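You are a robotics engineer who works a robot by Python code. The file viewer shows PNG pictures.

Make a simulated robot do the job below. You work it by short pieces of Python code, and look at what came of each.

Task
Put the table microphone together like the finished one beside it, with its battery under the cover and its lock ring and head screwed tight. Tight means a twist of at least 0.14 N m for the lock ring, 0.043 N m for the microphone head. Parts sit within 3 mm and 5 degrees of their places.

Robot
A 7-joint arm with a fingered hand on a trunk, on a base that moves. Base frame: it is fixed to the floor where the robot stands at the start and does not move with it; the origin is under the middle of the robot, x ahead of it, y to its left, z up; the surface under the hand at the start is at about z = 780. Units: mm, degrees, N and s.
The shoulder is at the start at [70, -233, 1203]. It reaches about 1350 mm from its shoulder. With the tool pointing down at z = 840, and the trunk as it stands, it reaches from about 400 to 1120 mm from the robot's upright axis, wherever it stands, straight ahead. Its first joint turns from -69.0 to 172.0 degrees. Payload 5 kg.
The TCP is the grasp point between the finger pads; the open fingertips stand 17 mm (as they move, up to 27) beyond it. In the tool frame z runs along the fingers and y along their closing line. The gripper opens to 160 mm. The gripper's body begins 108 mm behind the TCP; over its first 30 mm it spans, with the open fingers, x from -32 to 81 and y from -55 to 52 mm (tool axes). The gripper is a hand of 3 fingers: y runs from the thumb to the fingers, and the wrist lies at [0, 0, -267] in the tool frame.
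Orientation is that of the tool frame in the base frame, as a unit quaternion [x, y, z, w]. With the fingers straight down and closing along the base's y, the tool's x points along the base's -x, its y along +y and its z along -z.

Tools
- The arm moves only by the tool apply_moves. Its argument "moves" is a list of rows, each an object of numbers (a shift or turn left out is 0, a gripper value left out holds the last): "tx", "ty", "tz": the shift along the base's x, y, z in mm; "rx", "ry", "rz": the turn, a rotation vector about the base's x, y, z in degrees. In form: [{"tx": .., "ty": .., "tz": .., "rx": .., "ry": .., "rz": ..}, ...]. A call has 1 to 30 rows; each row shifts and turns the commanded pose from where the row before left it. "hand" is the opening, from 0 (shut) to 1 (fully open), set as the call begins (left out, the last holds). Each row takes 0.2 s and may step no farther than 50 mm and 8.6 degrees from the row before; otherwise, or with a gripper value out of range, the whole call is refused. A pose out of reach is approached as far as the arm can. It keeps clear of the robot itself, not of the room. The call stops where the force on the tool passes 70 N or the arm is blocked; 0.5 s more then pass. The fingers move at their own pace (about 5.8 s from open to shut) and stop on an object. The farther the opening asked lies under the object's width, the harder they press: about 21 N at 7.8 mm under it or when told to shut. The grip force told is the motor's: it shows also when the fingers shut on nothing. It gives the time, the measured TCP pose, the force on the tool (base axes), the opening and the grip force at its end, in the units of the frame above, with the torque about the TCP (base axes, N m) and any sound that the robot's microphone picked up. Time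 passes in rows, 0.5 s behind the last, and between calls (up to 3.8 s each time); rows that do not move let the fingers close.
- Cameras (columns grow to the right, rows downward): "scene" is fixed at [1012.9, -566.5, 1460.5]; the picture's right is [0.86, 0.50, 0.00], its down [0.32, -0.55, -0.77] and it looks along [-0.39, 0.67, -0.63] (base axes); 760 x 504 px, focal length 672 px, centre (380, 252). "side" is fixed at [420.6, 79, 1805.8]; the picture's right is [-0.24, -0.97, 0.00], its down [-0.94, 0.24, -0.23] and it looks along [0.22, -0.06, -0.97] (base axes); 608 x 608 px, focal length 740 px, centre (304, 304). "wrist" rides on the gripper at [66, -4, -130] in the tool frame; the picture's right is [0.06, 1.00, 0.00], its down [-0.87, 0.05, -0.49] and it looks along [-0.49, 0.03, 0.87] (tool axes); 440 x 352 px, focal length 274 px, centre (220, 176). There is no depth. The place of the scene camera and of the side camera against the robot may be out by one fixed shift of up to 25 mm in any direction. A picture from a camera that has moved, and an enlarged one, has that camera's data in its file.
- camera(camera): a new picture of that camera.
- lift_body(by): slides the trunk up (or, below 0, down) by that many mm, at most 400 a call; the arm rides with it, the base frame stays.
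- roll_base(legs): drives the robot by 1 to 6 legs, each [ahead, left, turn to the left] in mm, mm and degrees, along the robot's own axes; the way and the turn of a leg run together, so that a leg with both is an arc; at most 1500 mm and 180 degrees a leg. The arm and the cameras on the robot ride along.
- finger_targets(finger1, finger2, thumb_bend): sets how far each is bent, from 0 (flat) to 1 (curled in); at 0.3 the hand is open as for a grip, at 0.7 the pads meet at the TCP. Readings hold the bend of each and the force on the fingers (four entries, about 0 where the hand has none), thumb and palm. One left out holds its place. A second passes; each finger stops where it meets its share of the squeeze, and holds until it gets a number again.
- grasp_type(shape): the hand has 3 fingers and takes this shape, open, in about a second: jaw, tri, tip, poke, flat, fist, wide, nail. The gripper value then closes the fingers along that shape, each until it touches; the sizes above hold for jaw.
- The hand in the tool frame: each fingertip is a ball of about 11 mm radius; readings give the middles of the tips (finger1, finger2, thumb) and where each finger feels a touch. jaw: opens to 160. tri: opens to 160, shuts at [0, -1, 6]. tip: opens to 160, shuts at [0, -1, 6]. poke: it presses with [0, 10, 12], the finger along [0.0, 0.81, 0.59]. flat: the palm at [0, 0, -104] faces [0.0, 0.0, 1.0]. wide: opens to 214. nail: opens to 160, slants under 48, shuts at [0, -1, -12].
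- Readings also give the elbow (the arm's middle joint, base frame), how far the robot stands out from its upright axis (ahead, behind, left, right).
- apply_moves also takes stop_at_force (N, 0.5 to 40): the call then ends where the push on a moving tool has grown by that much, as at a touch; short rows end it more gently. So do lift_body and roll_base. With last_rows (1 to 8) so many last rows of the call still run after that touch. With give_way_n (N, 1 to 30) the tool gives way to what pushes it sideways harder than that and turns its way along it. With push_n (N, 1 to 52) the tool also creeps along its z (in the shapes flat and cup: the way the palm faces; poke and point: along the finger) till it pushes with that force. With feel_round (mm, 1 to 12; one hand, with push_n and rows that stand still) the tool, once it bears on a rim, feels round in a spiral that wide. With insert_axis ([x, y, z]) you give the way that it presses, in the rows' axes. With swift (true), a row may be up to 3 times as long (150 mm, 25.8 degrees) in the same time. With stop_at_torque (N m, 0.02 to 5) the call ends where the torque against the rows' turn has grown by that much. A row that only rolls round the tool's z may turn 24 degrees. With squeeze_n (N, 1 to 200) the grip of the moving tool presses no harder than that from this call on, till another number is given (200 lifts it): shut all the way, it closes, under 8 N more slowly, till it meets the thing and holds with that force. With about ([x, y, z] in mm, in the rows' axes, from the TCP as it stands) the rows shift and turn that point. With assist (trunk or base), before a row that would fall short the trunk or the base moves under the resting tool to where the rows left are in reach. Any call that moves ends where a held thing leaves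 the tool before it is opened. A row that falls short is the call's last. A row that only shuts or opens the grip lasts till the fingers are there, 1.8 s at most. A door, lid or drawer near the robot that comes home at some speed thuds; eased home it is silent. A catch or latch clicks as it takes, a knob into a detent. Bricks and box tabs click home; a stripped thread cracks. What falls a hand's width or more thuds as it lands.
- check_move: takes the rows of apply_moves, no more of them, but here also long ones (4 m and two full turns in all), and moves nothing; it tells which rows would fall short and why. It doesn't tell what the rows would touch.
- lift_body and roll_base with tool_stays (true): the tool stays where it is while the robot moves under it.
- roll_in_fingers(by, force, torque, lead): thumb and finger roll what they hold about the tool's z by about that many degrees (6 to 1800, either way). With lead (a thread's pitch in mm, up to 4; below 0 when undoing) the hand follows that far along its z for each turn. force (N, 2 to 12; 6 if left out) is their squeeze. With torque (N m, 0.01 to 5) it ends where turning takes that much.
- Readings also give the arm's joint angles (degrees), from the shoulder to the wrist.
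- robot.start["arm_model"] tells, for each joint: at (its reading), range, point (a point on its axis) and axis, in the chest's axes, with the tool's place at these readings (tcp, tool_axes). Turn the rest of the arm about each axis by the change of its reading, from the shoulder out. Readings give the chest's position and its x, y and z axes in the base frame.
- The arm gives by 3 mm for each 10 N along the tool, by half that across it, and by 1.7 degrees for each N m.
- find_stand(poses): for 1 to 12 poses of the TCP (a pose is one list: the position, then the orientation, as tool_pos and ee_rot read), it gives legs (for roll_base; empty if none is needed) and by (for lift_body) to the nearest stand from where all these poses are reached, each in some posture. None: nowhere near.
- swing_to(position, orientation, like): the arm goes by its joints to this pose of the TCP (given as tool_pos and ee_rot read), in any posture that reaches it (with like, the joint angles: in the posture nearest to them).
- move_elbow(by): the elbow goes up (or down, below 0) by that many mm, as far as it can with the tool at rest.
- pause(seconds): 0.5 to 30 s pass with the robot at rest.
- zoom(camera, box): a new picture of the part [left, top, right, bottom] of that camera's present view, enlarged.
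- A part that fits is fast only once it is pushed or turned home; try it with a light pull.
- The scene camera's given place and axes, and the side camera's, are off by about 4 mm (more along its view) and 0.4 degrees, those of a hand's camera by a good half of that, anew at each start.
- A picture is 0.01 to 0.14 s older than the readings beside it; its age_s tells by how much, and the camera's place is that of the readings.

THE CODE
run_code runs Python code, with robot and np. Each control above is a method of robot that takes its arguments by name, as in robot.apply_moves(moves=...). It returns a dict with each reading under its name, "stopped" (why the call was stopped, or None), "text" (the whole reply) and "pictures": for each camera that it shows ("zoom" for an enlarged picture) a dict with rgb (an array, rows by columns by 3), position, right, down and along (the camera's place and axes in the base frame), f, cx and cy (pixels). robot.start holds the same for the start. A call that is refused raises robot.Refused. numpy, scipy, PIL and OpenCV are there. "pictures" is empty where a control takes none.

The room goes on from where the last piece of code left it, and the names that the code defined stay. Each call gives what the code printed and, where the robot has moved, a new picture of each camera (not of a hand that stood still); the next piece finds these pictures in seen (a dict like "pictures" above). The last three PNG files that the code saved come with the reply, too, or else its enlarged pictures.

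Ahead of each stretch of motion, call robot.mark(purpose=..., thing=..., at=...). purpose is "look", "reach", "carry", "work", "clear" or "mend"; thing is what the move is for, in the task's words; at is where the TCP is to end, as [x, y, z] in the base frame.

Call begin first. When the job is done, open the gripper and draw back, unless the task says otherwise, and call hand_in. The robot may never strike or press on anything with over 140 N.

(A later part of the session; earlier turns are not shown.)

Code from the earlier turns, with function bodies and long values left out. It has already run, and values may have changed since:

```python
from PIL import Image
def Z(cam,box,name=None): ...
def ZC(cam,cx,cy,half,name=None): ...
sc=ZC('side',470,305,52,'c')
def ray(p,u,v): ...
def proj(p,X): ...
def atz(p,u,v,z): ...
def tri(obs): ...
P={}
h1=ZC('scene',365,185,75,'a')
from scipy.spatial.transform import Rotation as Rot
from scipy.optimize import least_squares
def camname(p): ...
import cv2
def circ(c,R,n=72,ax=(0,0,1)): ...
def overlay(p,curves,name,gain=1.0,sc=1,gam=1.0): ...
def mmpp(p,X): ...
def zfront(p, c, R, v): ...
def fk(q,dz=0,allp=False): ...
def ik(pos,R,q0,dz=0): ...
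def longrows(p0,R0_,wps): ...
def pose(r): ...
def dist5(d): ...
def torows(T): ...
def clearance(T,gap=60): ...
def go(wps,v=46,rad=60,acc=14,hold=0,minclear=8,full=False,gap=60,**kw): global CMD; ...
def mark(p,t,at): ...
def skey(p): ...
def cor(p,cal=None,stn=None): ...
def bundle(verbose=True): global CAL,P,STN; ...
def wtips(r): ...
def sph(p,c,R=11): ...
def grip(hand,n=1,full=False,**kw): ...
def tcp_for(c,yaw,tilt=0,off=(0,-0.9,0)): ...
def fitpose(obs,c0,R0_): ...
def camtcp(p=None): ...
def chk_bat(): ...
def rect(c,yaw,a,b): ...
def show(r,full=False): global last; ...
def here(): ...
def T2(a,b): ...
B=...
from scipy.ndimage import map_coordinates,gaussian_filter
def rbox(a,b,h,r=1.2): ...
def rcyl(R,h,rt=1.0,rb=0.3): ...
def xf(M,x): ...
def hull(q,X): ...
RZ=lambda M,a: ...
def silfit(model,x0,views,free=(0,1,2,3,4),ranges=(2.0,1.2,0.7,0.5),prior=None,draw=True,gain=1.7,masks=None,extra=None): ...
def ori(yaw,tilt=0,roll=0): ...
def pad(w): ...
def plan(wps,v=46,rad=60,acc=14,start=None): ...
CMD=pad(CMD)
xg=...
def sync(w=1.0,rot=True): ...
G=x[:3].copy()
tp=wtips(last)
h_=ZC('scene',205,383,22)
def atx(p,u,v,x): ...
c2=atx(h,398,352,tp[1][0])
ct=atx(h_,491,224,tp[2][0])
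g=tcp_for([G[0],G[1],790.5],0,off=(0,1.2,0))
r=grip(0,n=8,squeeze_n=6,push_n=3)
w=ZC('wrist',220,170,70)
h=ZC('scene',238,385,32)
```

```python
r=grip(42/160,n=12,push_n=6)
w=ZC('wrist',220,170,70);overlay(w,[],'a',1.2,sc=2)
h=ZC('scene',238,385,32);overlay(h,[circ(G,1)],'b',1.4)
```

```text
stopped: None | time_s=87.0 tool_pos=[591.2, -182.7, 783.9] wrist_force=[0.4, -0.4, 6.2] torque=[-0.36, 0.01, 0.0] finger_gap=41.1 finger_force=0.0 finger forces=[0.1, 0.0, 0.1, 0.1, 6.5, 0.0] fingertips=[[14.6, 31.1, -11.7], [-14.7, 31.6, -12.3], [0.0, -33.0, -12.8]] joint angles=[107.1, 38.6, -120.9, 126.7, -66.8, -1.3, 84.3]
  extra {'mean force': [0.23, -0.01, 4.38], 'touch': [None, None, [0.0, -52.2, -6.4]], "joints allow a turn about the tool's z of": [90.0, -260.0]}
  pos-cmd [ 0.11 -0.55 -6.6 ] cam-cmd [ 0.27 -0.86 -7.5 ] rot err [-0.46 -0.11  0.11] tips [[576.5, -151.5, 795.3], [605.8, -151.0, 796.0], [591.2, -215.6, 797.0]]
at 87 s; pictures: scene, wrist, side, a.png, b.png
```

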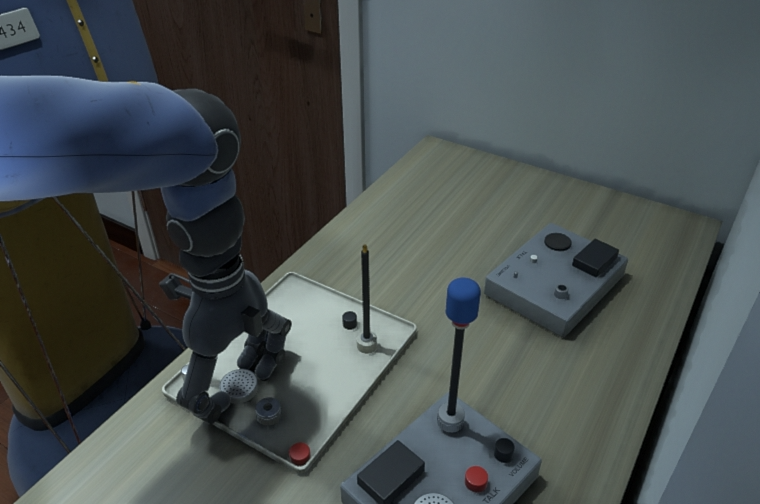

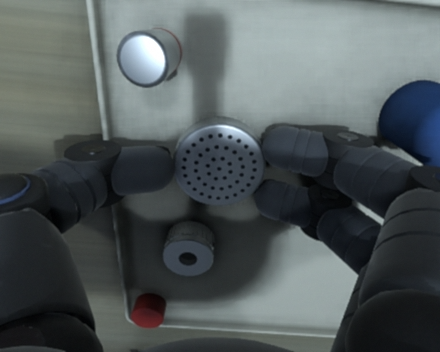

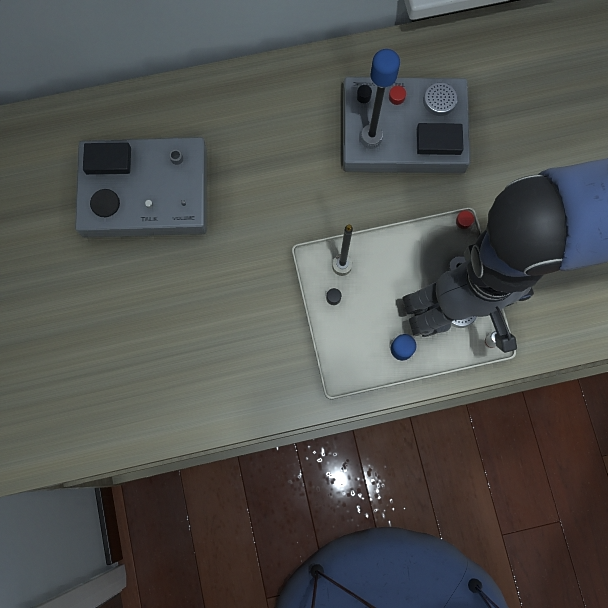

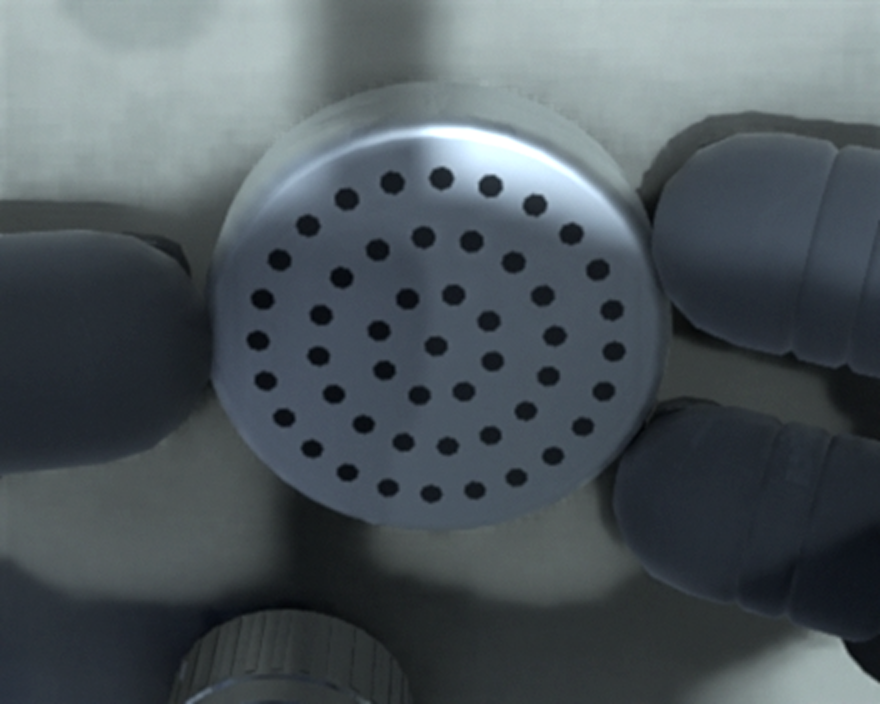

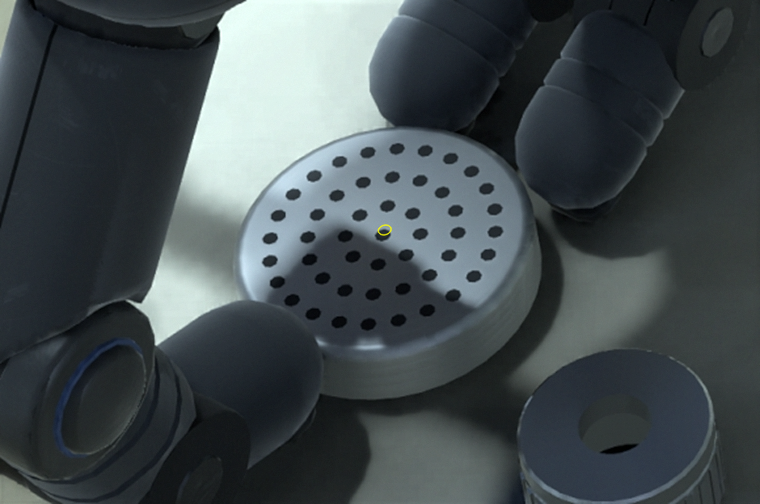

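```python
r=robot.apply_moves(moves=[{'tz':0.8}]+[{'ty':1.2,'rx':0.15}]*5+[{'tx':0}]*5,push_n=4);CMD[1]+=6;CMD[5]+=.75;show(r)
r=grip(0,n=5,squeeze_n=6,push_n=4)
w=ZC('wrist',220,170,70);overlay(w,[],'a',1.2,sc=2)
h=ZC('scene',238,385,32);overlay(h,[circ(G,1)],'b',1.4)
```

```text
stopped: None | time_s=89.4 tool_pos=[591.4, -176.2, 785.1] wrist_force=[0.3, 0.5, 4.3] torque=[-0.22, 0.02, 0.0] finger_gap=41.0 finger_force=0.1 finger forces=[0.2, 0.1, 0.1, 0.0, 4.0, 0.0] fingertips=[[14.6, 31.1, -11.7], [-14.7, 31.6, -12.3], [0.0, -33.0, -12.8]] joint angles=[106.8, 38.7, -120.4, 126.7, -66.3, -1.3, 84.5]
  extra {'mean force': [-0.23, -0.38, 4.54], 'touch': [None, None, [-0.4, -60.9, -7.5]], "joints allow a turn about the tool's z of": [90.0, -260.0]}
  pos-cmd [ 0.31 -0.05 -5.4 ] cam-cmd [ 0.34 -0.   -6.41] rot err [-0.41 -0.23 -0.12] tips [[576.8, -145.1, 796.9], [606.1, -144.7, 797.6], [591.3, -209.3, 797.7]]
stopped: None | time_s=91.0 tool_pos=[591.0, -177.5, 784.2] wrist_force=[0.1, -0.2, 4.4] torque=[-0.1, 0.0, 0.03] finger_gap=38.4 finger_force=4.7 finger forces=[3.1, 2.0, 0.1, 0.0, 6.9, 0.1] fingertips=[[14.9, 29.7, -11.6], [-15.3, 29.1, -12.3], [-0.9, -30.8, -13.2]] joint angles=[106.7, 38.9, -120.4, 126.8, -66.1, -1.4, 84.2]
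  extra {'mean force': [0.28, 0.12, 3.61], 'touch': [[11.8, 22.5, -8.8], [-12.3, 23.1, -7.9], [-0.8, -22.4, -9.5]], "joints allow a turn about the tool's z of": [90.0, -260.0]}
  pos-cmd [-0.09 -1.35 -6.3 ] cam-cmd [ 1.13 -0.39 -6.98] rot err [-0.06 -0.23 -0.  ] tips [[576.1, -147.9, 796.1], [606.2, -148.6, 796.9], [591.8, -208.5, 797.0]]
at 91 s; pictures: scene, wrist, side, a.png, b.png
```

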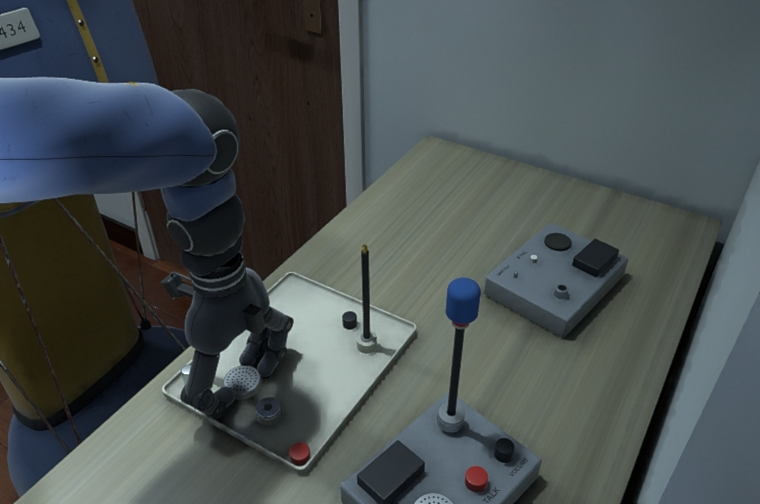

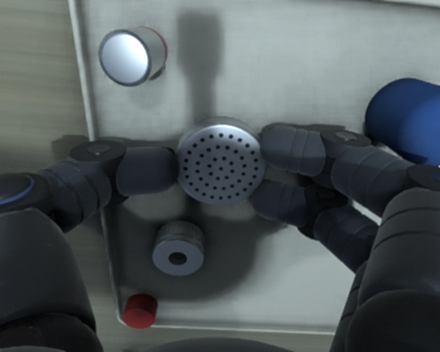

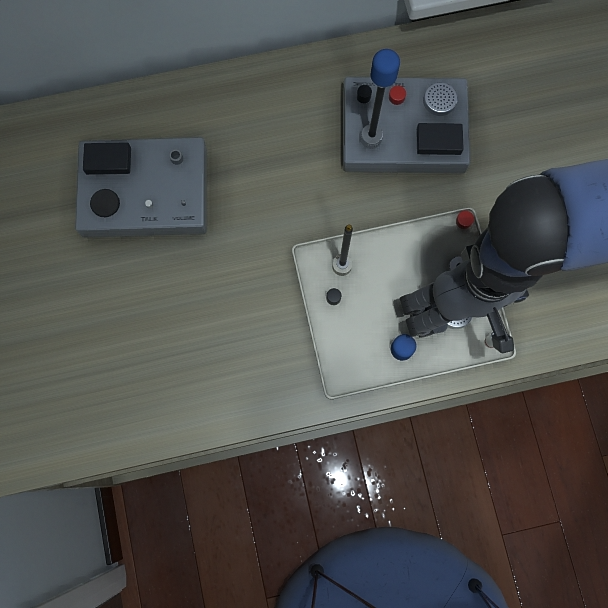

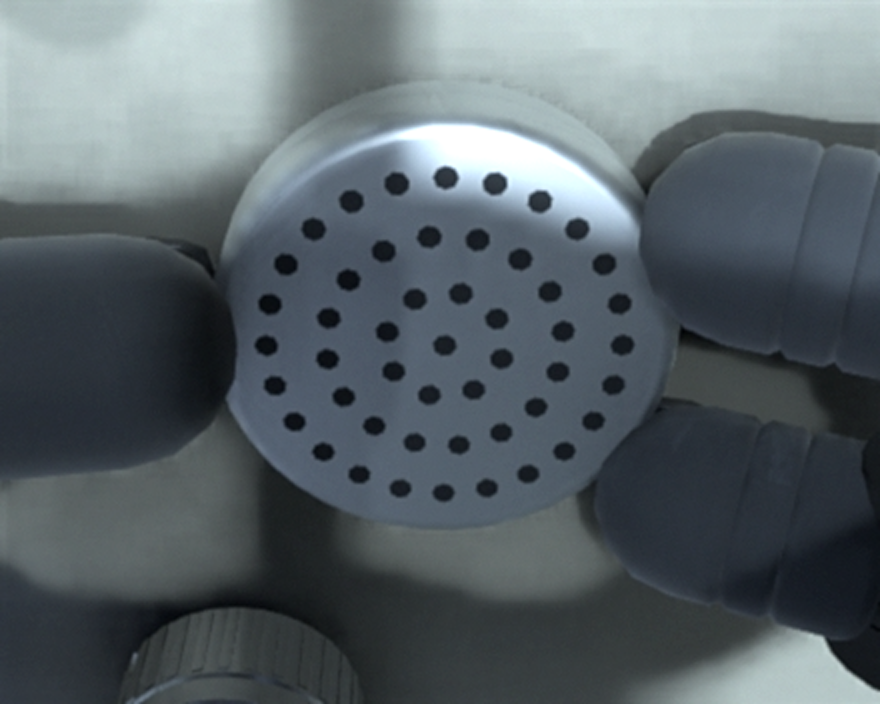

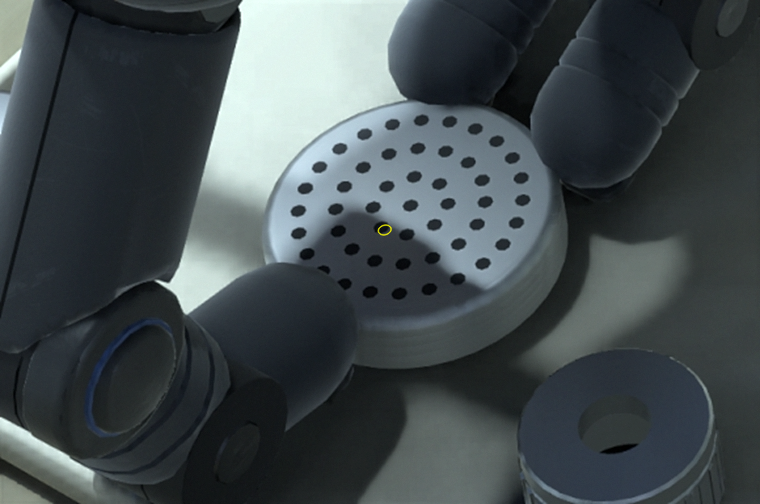

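```python
sync();CMD[2]-=1.2
mark('carry','speaker grille',[B['spk'][0],B['spk'][1],821])
r=robot.apply_moves(moves=[{'tz':4},{'tz':8},{'tz':4}]);CMD[2]+=16;show(r)
w=ZC('wrist',220,170,70);overlay(w,[],'a',1.2,sc=2)
h=ZC('scene',238,378,32);overlay(h,[],'b',1.4)
```

```text
stopped: stopped in row 3: the held thing left the tool; the commanded pose is now the measured one | time_s=92.1 tool_pos=[591.4, -176.2, 799.4] wrist_force=[-1.2, -0.3, 0.2] torque=[0.02, -0.04, 0.02] finger_gap=30.7 finger_force=0.0 finger forces=[0.1, 0.0, 0.1, 0.0, 0.0, 0.1] fingertips=[[14.7, 25.2, -11.6], [-15.0, 25.0, -11.9], [0.1, -25.2, -13.2]] joint angles=[107.8, 39.3, -119.5, 127.3, -66.9, 0.0, 84.6]
  extra {"joints allow a turn about the tool's z of": [90.0, -260.0]}
  pos-cmd [-0.21  0.82  0.74] cam-cmd [-0.38 -0.45  0.86] rot err [ 0.    0.   -0.11] tips [[576.7, -151.1, 811.2], [606.4, -151.4, 811.7], [591.2, -201.6, 812.3]]
at 93 s; pictures: scene, wrist, side, a.png, b.png
```

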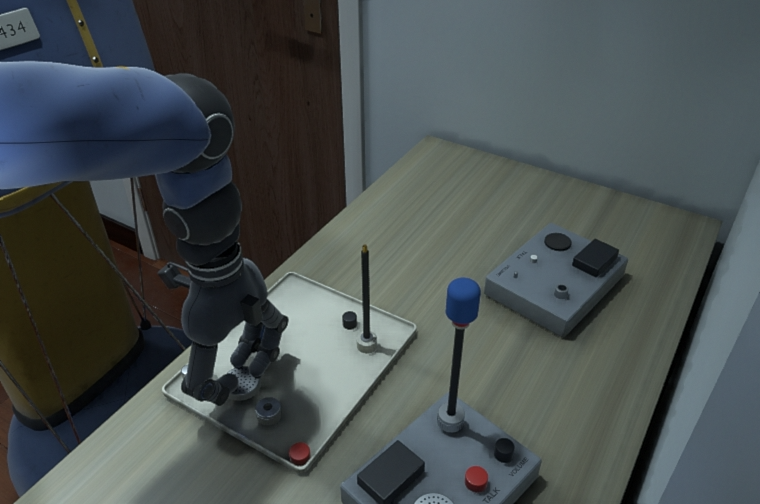

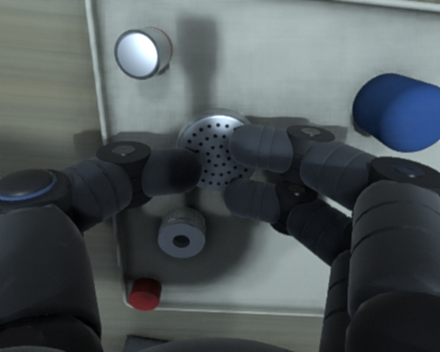

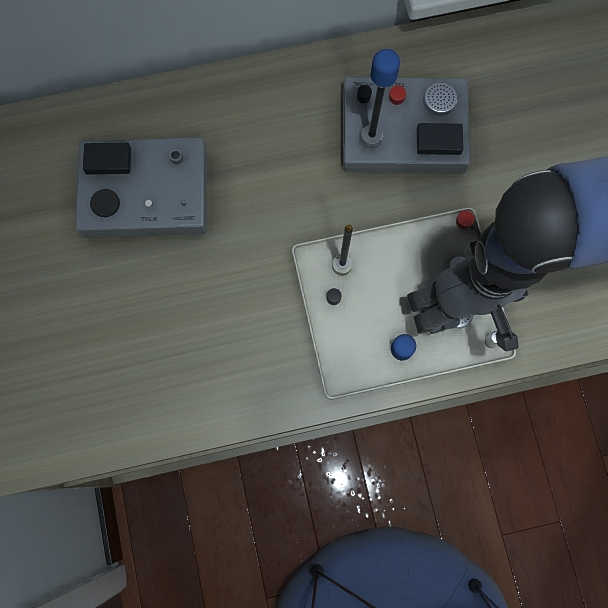

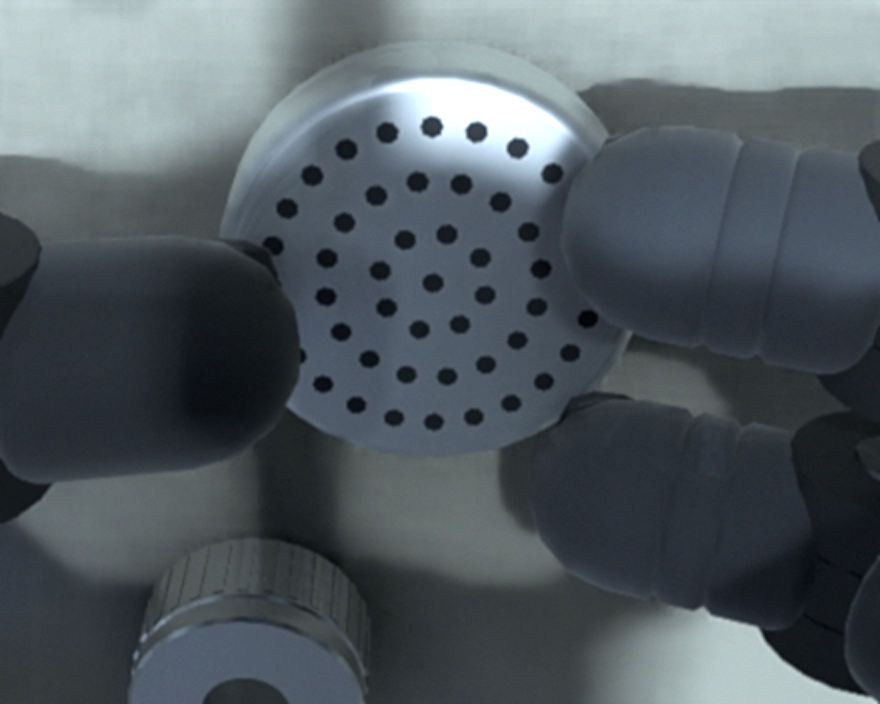

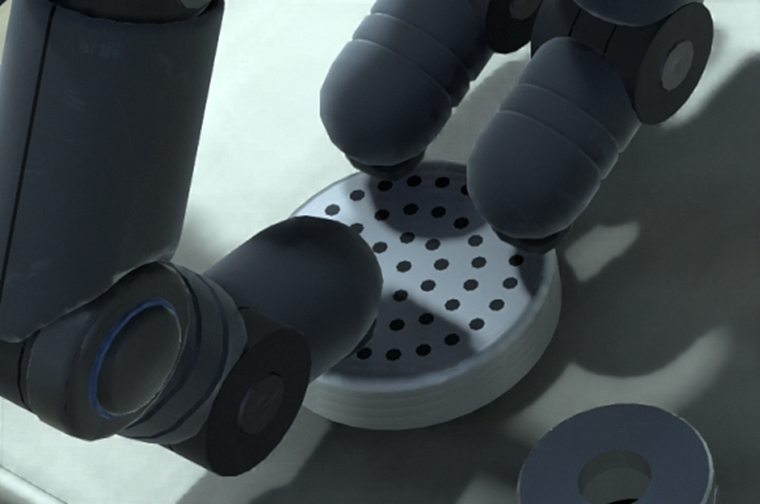

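```python
h=ZC('scene',245,368,22);overlay(h,[],'a',2.0,gam=0.8)
h_=ZC('scene',222,392,22);overlay(h_,[],'b',2.0,gam=0.8)
s=ZC('side',455,315,50);overlay(s,[],'c',2.0,gam=0.8)
```

```text
at 93 s; pictures: a.png, b.png, c.png
```

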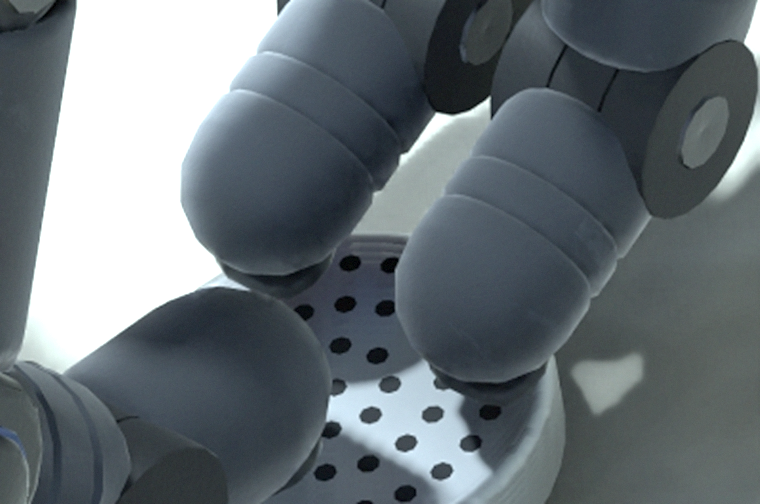

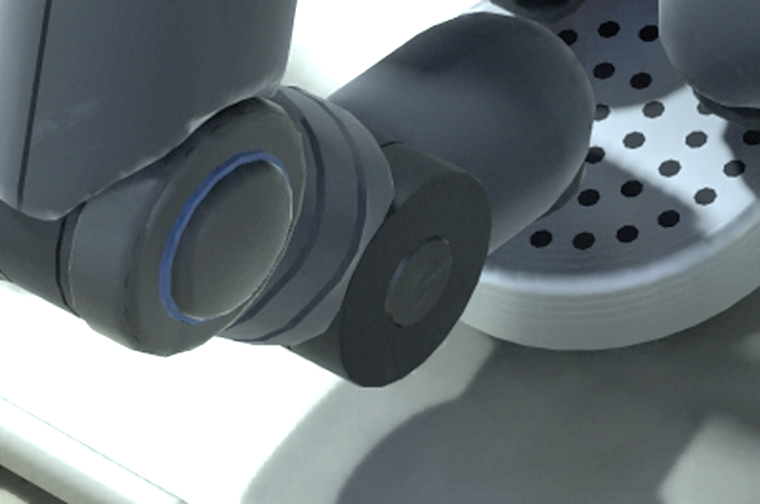

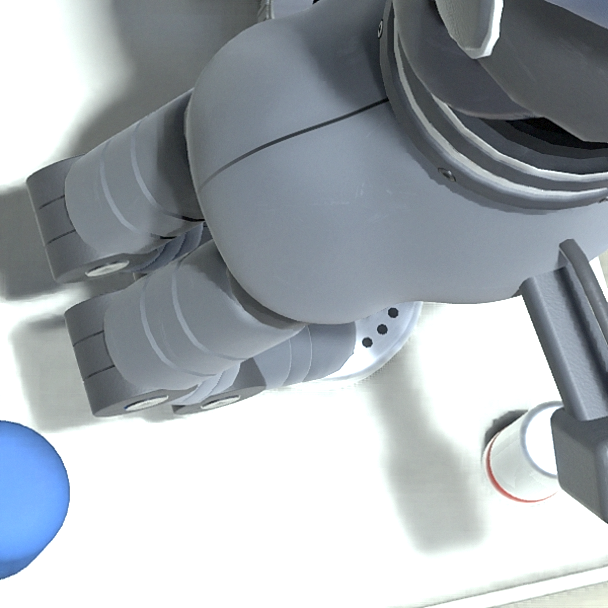

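```python
tp=wtips(last)
c2=atx(h,491,287,tp[1][0]);print('ball2',c2,c2-tp[1],95*mmpp(h,c2))
print('nail front right',atx(h,502,398,tp[1][0]+4.5)-c2,'front left',atx(h,440,385,tp[1][0]-3)-c2,'side',atx(h,543,374,tp[1][0]+6.5)-c2,'joint',atx(h,704,132,tp[1][0]+12.5)-c2)
ct=atx(h_,478,128,tp[2][0]);print('thumb',ct,ct-tp[2],116*mmpp(h_,ct))
print('nail',atx(h_,584,175,tp[2][0]+6)-ct,'joint',atx(h_,420,281,tp[2][0]+14)-ct)
print('joint1 from side',atx(s,221,402,tp[0][0]-12.5),atx(s,147,403,tp[0][0]-13.5))
# thumb nail seen from behind at the start
overlay(Z('scene',[225,345,275,378]),[],'a',2.2,gam=0.7)
im=Image.fromarray((255*np.clip(h1['rgb']*2.2/255,0,1)**0.7).astype(np.uint8)).crop((180,370,310,480)).resize((780,660),Image.BICUBIC);im.save('b.png')
```

```text
ball2 [ 606.4  -165.22  809.51] [  0.   -13.84  -2.15] 10.411439416110895
nail front right [  4.5   -5.68 -10.04] front left [ -3.    -7.21 -10.75] side [ 6.5  -0.94 -9.7 ] joint [12.5  23.47  9.44]
thumb [ 591.2  -193.41  810.18] [ 0.    8.14 -2.12] 12.510354095894142
nail [  6.     7.91 -12.44] joint [ 14.   -24.13   8.87]
joint1 from side [ 564.2  -138.12  830.62] [ 563.2  -115.51  863.1 ]
at 93 s; pictures: a.png, b.png
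```

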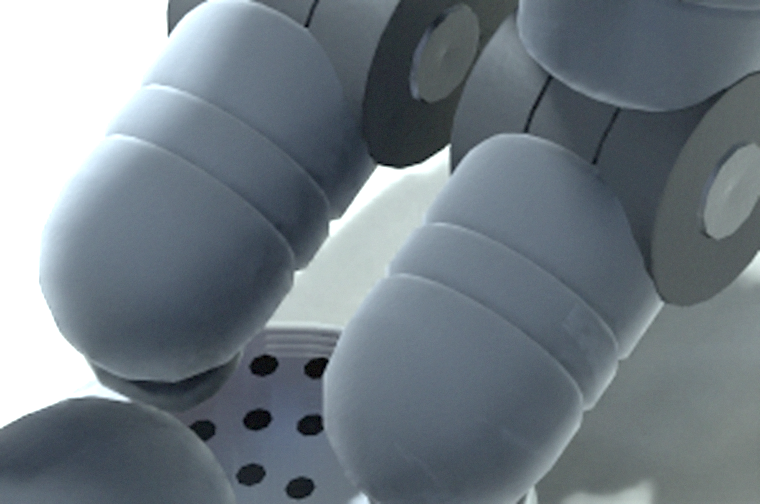

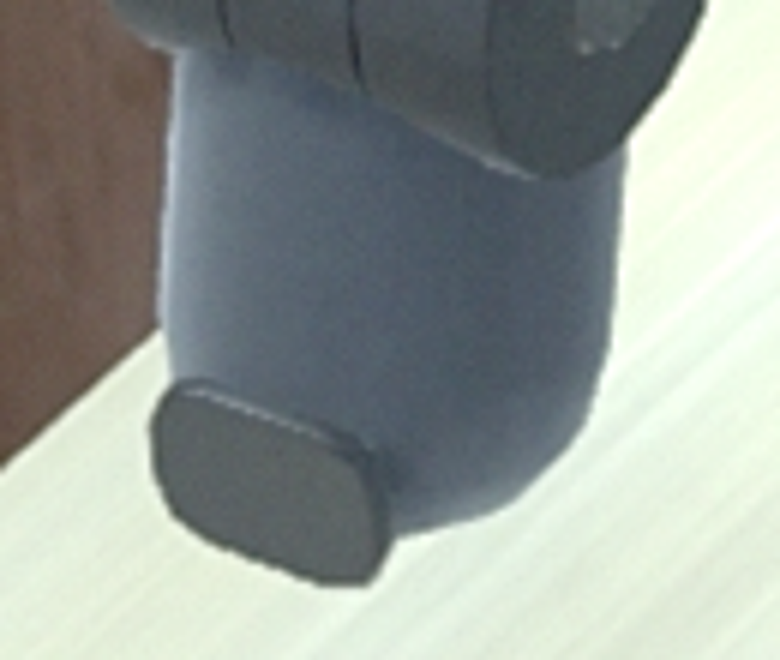

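```python
print(atz(cor(w),433/2,283/2,G[2]))
hh=ZC('scene',238,385,32)
x=silfit(rcyl(*xg[6:9]),np.r_[591,-177.5,G[2],0,0,0],[hh],free=(0,1),draw=False);G=x[:3].copy()
sync()
mark('mend','speaker grille',[G[0],G[1],788])
r=grip(43/160)
g=np.r_[tcp_for([G[0],G[1],788],0,off=(0,0.8,0)),-0.8]
r=go([g],v=4,acc=2)
r=grip(0,squeeze_n=7)
w=ZC('wrist',220,170,70);overlay(w,[],'a',1.2,sc=2)
h=ZC('scene',238,380,32);overlay(h,[circ(G,1)],'b',1.4)
```

```text
[ 590.66 -175.88  795.31]
fit [ 591.32 -176.39  795.31    0.      0.      0.  ] n [130] med 0.027
stopped: None | time_s=94.1 tool_pos=[591.1, -176.5, 799.4] wrist_force=[-0.5, -0.7, 0.4] torque=[0.01, -0.03, -0.05] finger_gap=46.0 finger_force=0.1 finger forces=[0.0, 0.0, 0.0, 0.1, 0.0, 0.1] fingertips=[[15.2, 32.0, -11.6], [-15.3, 32.3, -11.2], [0.2, -33.7, -12.3]] joint angles=[107.8, 39.4, -119.5, 127.4, -66.9, 0.0, 84.5]
  extra {'mean force': [0.29, -0.08, -0.17], "joints allow a turn about the tool's z of": [90.0, -260.0]}
  pos-cmd [-0.22  0.28 -0.06] cam-cmd [-0.08 -0.58  0.06] rot err [-0.  0.  0.] tips [[575.9, -144.6, 811.3], [606.4, -144.4, 811.0], [590.8, -210.3, 811.3]]
rows 5 clear {'stem': 98.4, 'finstem': 208.3, 'finhead': 196.3}
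stopped: None | time_s=95.5 tool_pos=[591.0, -177.4, 786.6] wrist_force=[0.2, 0.2, 0.2] torque=[0.01, 0.0, 0.02] finger_gap=41.7 finger_force=0.1 finger forces=[0.0, 0.1, 0.0, 0.1, 0.1, 0.0] fingertips=[[15.2, 32.0, -11.6], [-15.3, 32.3, -11.2], [0.2, -34.1, -12.7]] joint angles=[106.8, 38.0, -120.0, 126.4, -67.5, -0.7, 84.9]
  extra {"joints allow a turn about the tool's z of": [90.0, -260.0]}
  pos-cmd [-0.32 -0.21 -1.4 ] cam-cmd [ 0.3   0.22 -1.43] rot err [ 0.11  0.34 -0.  ] tips [[575.9, -145.3, 797.9], [606.4, -145.0, 797.3], [590.9, -211.3, 799.7]]
stopped: None | time_s=96.5 tool_pos=[590.8, -177.2, 786.8] wrist_force=[0.0, 0.2, 0.0] torque=[-0.01, 0.02, -0.04] finger_gap=37.0 finger_force=5.1 finger forces=[1.7, 1.2, 0.1, 0.1, 2.9, 0.1] fingertips=[[14.4, 29.7, -12.2], [-14.4, 28.3, -11.8], [-0.2, -30.4, -13.7]] joint angles=[106.8, 38.0, -120.0, 126.4, -67.5, -0.7, 84.9]
  extra {'mean force': [-0.11, 0.09, 0.32], 'touch': [[12.0, 22.1, -6.6], [-10.8, 21.2, -6.9], [3.3, -21.8, -5.3]], "joints allow a turn about the tool's z of": [90.0, -260.0]}
  pos-cmd [-0.52 -0.01 -1.2 ] cam-cmd [ 0.1   0.59 -1.33] rot err [ 0.23  0.34 -0.  ] tips [[576.5, -147.4, 798.8], [605.3, -148.8, 798.2], [591.1, -207.5, 800.8]]
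at 97 s; pictures: scene, wrist, side, a.png, b.png
```

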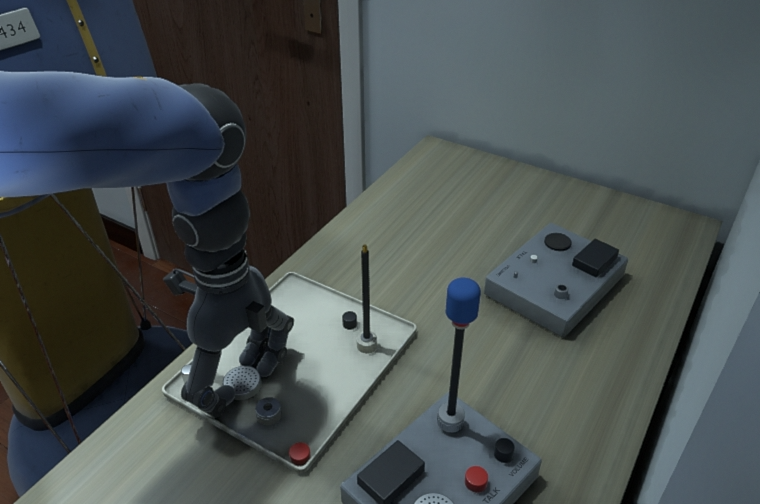

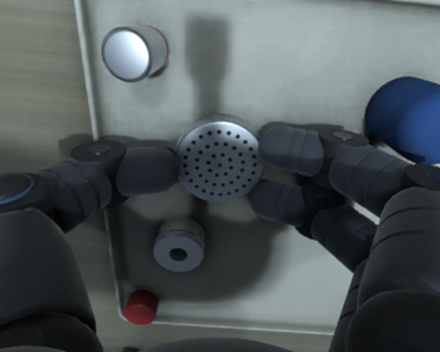

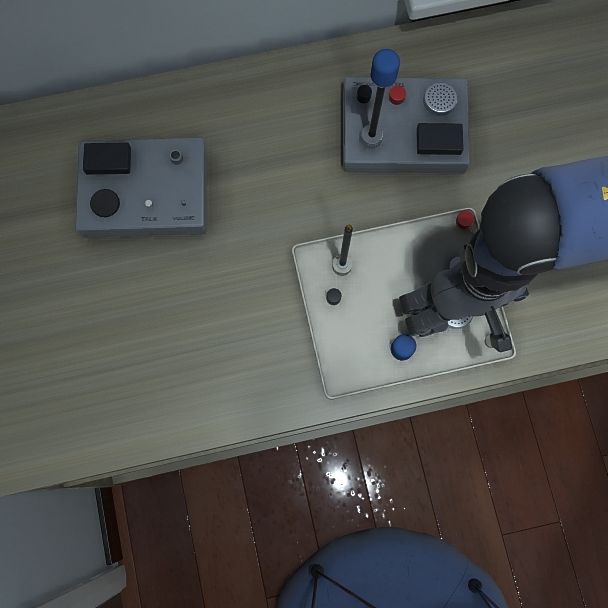

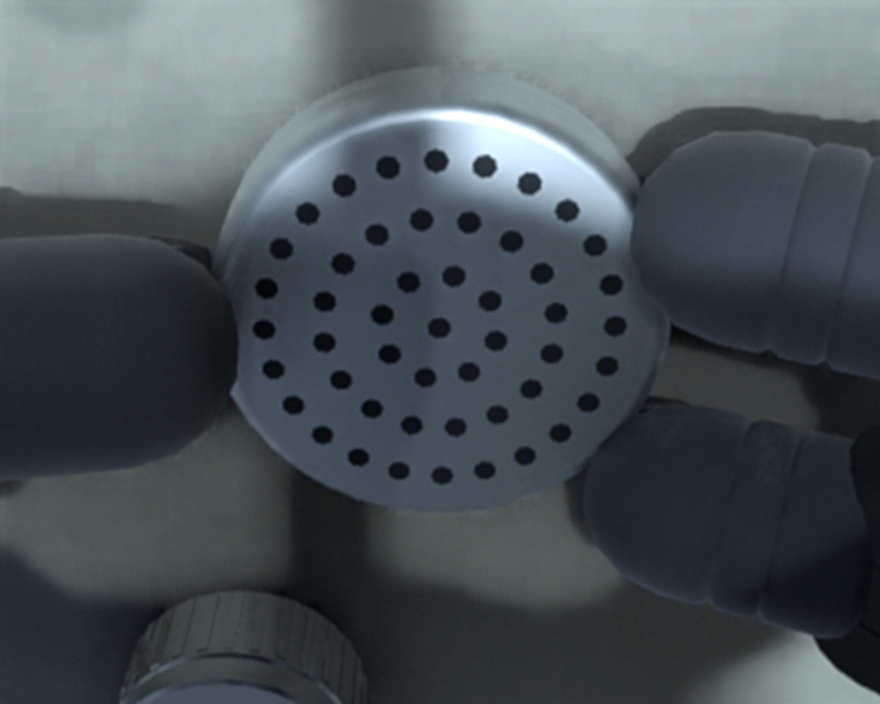

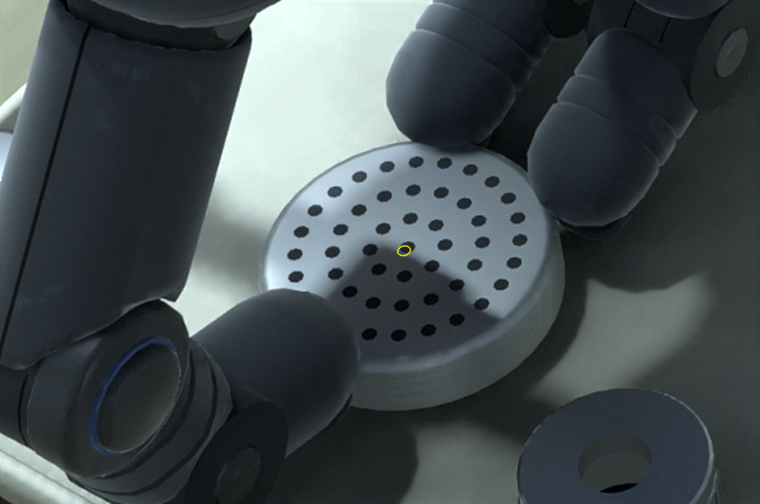

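```python
r=robot.apply_moves(moves=[{'tz':0.25}]*20);CMD[2]+=5;show(r)
w=ZC('wrist',220,170,70);overlay(w,[],'a',1.2,sc=2)
h=ZC('scene',238,380,32);overlay(h,[circ(G,1)],'b',1.4)
```

```text
stopped: None | time_s=100.6 tool_pos=[591.2, -176.6, 791.2] wrist_force=[0.1, -0.1, 0.2] torque=[-0.02, 0.03, 0.01] finger_gap=35.3 finger_force=6.8 finger forces=[2.9, 2.7, 0.0, 0.1, 5.5, 0.0] fingertips=[[14.4, 29.7, -12.2], [-15.2, 27.9, -11.7], [0.4, -30.2, -12.2]] joint angles=[107.1, 38.1, -119.7, 126.7, -67.8, -0.3, 85.1]
  extra {'touch': [[10.4, 21.9, -5.3], [-10.1, 21.0, -4.3], [3.9, -22.7, -3.2]], "joints allow a turn about the tool's z of": [90.0, -260.0]}
  pos-cmd [-0.12  0.59 -1.8 ] cam-cmd [-0.7   0.42 -1.73] rot err [ 0.11  0.34 -0.  ] tips [[576.9, -146.8, 803.1], [606.5, -148.6, 802.5], [590.9, -206.7, 803.8]]
at 101 s; pictures: scene, wrist, side, a.png, b.png
```

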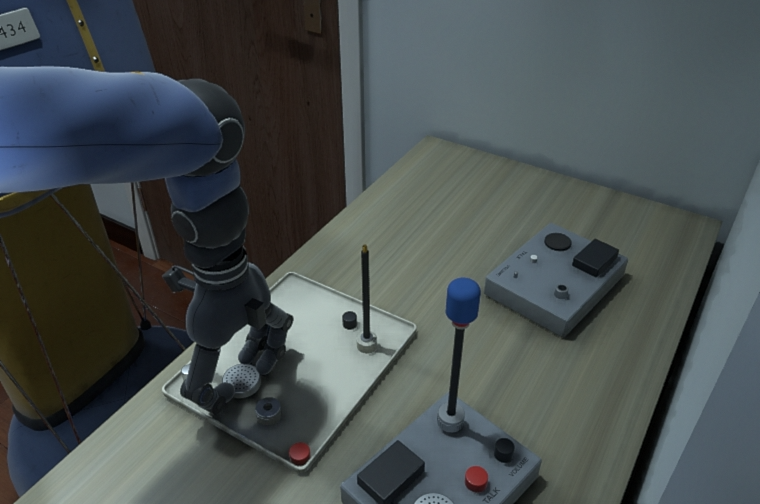

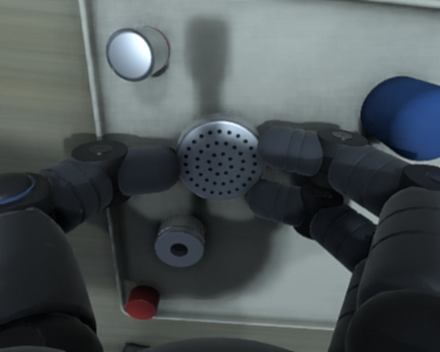

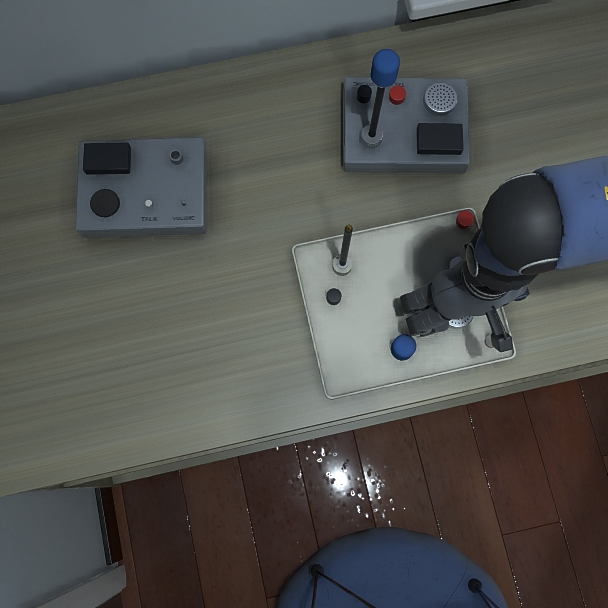

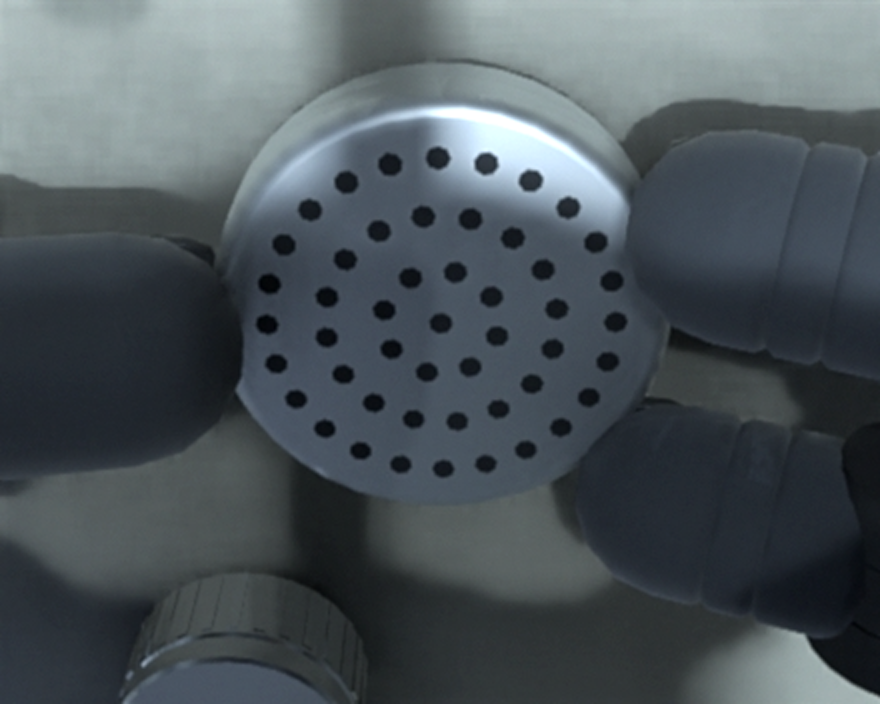

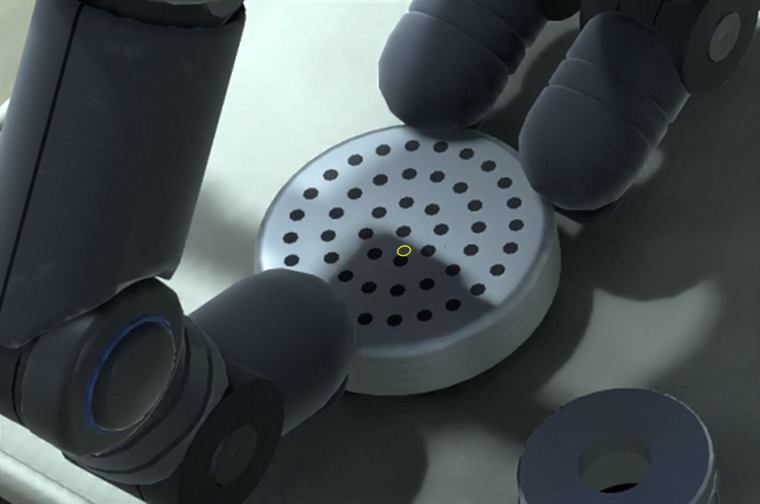

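```python
def holes(p,c,Rmax=21):
    g=p['rgb'].astype(float).mean(2);k=mmpp(p,c);sz=int(3.5/k)|1
    bg=cv2.morphologyEx(g,cv2.MORPH_CLOSE,cv2.getStructuringElement(cv2.MORPH_ELLIPSE,(sz,sz)))
    m=(gaussian_filter(g,0.6)<0.62*bg).astype(np.uint8)
    n,l,s_,cen=cv2.connectedComponentsWithStats(m)
    A=np.pi*(1.1/k)**2;out=[]
    for i in range(1,n):
        if 0.45*A<s_[i,4]<1.6*A and max(s_[i,2:4])<3.2/k:
            u,v=cen[i]+0.5
            if np.linalg.norm(atz(cor(p),u,v,c[2])-c)<Rmax: out.append((u,v))
    return np.array(out)
H0=holes(sc,P['grille']);rr=np.sort([np.linalg.norm(atz(cor(sc),u,v,P['grille'][2])-P['grille']) for u,v in H0])
RR=np.array([0,rr[(rr>4)&(rr<8)].mean(),rr[(rr>10)&(rr<14)].mean(),rr[rr>16].mean()]);print(len(H0),RR)
def gfit(views,c):
    Hs=[holes(p,c,22) for p in views];rays=[[ray(cor(p),u,v) for u,v in H] for p,H in zip(views,Hs)]
    O=np.array([o for R in rays for o,d in R]);D=np.array([d for R in rays for o,d in R])
    def res(x):
        n=Rot.from_rotvec(np.radians([x[3],x[4],0])).apply([0,0,1])
        X=O+D*(((x[:3]-O)@n)/(D@n))[:,None];r_=np.linalg.norm(X-x[:3],axis=1)
        return r_-RR[np.abs(r_[:,None]-RR).argmin(1)]
    c0=np.mean([atz(cor(views[0]),u,v,c[2]) for u,v in Hs[0]],0) if len(views)==1 else c
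    s_=least_squares(res,np.r_[c0,0,0],loss='cauchy',f_scale=0.3);print('gfit',s_.x,[len(H) for H in Hs],np.median(np.abs(s_.fun)).round(3));return s_.x
x=gfit([w],G+[0,0,4]);print('in hand',x[:3]-camtcp(w))
mark('carry','speaker grille',[B['spk'][0],B['spk'][1],823])
r=go([CMD+[0,0,20,0,0,0]],v=6,acc=3)
w=ZC('wrist',220,170,70);x=gfit([w],G+[0,0,24]);print('in hand',x[:3]-camtcp(w))
```

```text
49 [ 0.    5.98 11.98 17.96]
gfit [ 589.77 -174.71  798.07    0.32    0.78] [49] 0.009
in hand [-0.84  2.06  6.8 ]
rows 6 clear {'stem': 98.5, 'finstem': 208.3, 'finhead': 196.3}
stopped: None | time_s=102.0 tool_pos=[590.6, -176.8, 811.3] wrist_force=[1.1, -0.2, 0.3] torque=[-0.01, 0.0, -0.02] finger_gap=35.3 finger_force=6.8 finger forces=[2.8, 2.5, 0.1, 0.1, 5.5, 0.1] fingertips=[[14.4, 29.7, -12.2], [-15.2, 27.9, -11.7], [0.4, -30.2, -12.2]] joint angles=[108.5, 38.5, -118.7, 127.3, -68.8, 1.4, 85.5]
  extra {'touch': [[11.1, 21.6, -4.3], [-9.2, 21.4, -4.2], [3.5, -22.6, -3.2]], "joints allow a turn about the tool's z of": [90.0, -260.0]}
  pos-cmd [-0.72  0.39 -1.7 ] cam-cmd [-0.4   0.29 -2.03] rot err [ 0.23  0.34 -0.  ] tips [[576.3, -147.0, 823.3], [605.9, -148.8, 822.6], [590.3, -206.9, 823.8]]
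gfit [ 589.9  -175.14  817.64    0.26    0.83] [49] 0.01
in hand [-1.02  1.77  6.67]
at 102 s; pictures: scene, wrist, side, 197_zoom.png
```

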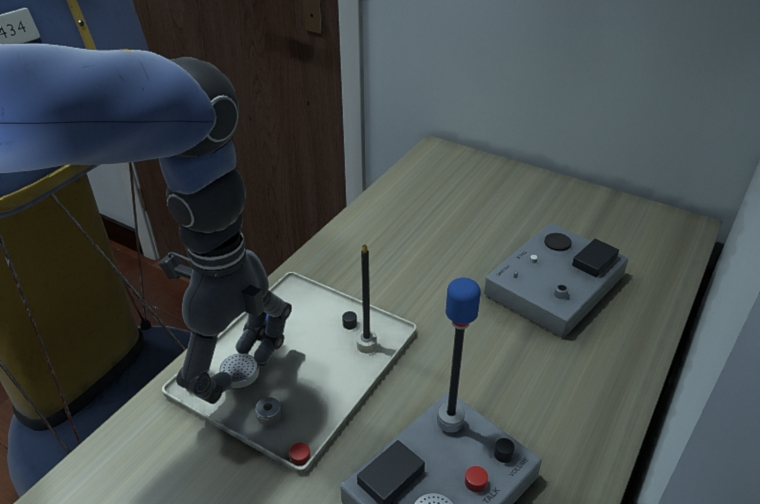

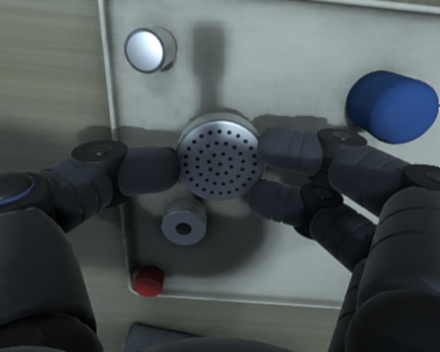

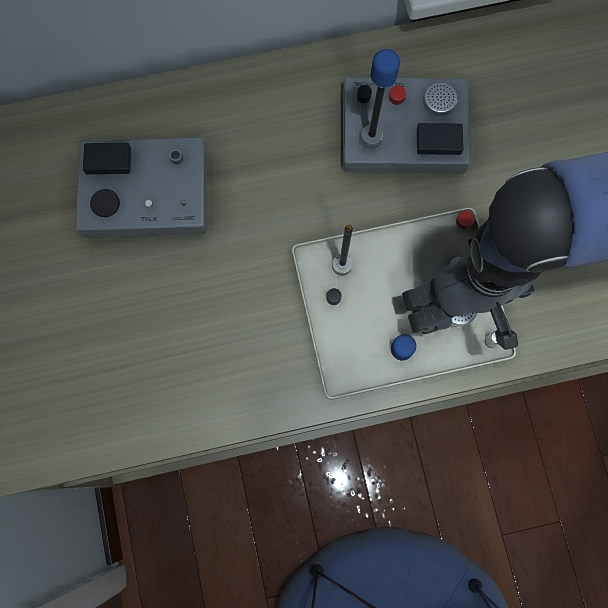

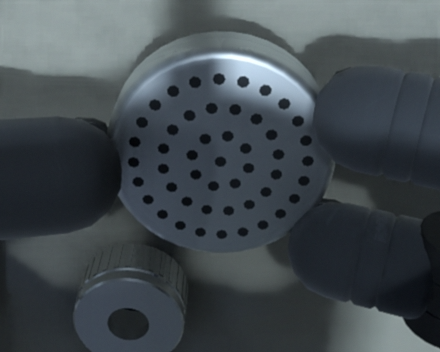

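```python
CMD[:3]+=[-0.4,0.4,-1.8]
o=[10,0.8,-1.1]
h=np.r_[tcp_for([B['spk'][0],B['spk'][1],832.5],10,off=(0.5,1.5,0))[:3],o]
mark('carry','speaker grille',[h[0],h[1],823])
r=go([np.r_[CMD[:2],852,0,o[1:]],np.r_[600,60,860,3,o[1:]],np.r_[h[:2],865,o],h],rad=[25,120,25],acc=9,v=36,gap=90)
w=ZC('wrist',220,160,70);h6=ZC('scene',557,237,30);s4=ZC('side',104,200,36)
x=gfit([w],B['spk']+[0,0,16]);x=gfit([h6,s4],x[:3]);print(xf(np.array([[0,0,-11.4]]),np.r_[x,0])[0]-B['spk'])
for p_,n in((w,'a'),(h6,'b'),(s4,'c')): overlay(p_,[circ(B['spk'],20.4),circ(x[:3],18)],n,1.5,sc=2 if n=='a' else 1)
```

```text
rows 21 clear {'stem': 34.1, 'finstem': 209.7, 'finhead': 196.2}
stopped: None | time_s=107.1 tool_pos=[854.3, 262.4, 833.9] wrist_force=[-0.2, 0.7, 0.2] torque=[-0.01, 0.02, 0.0] finger_gap=35.3 finger_force=7.2 finger forces=[2.9, 2.4, 0.1, 0.1, 5.5, 0.1] fingertips=[[14.4, 29.7, -12.2], [-15.2, 27.9, -11.7], [0.4, -30.2, -12.2]] joint angles=[103.4, -12.9, -118.7, 59.9, -68.7, 25.7, 64.6]
  extra {'touch': [[10.7, 21.7, -5.3], [-9.7, 20.9, -5.3], [3.7, -22.3, -3.8]], "joints allow a turn about the tool's z of": [110.0, -120.0]}
  pos-cmd [-0.6   1.02  1.4 ] cam-cmd [0.43 0.85 1.79] rot err [ 0.32  0.23 -0.14] tips [[834.9, 289.3, 845.6], [864.3, 292.6, 845.4], [858.9, 232.7, 846.5]]
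gfit [853.77 263.54 840.96  -0.05  -0.09] [49] 0.011
gfit [852.34 263.04 840.49   0.03  -0.19] [0, 30] 0.008
[-1.77  0.28  5.97]
at 107 s; pictures: scene, wrist, side, a.png, b.png, c.png
```

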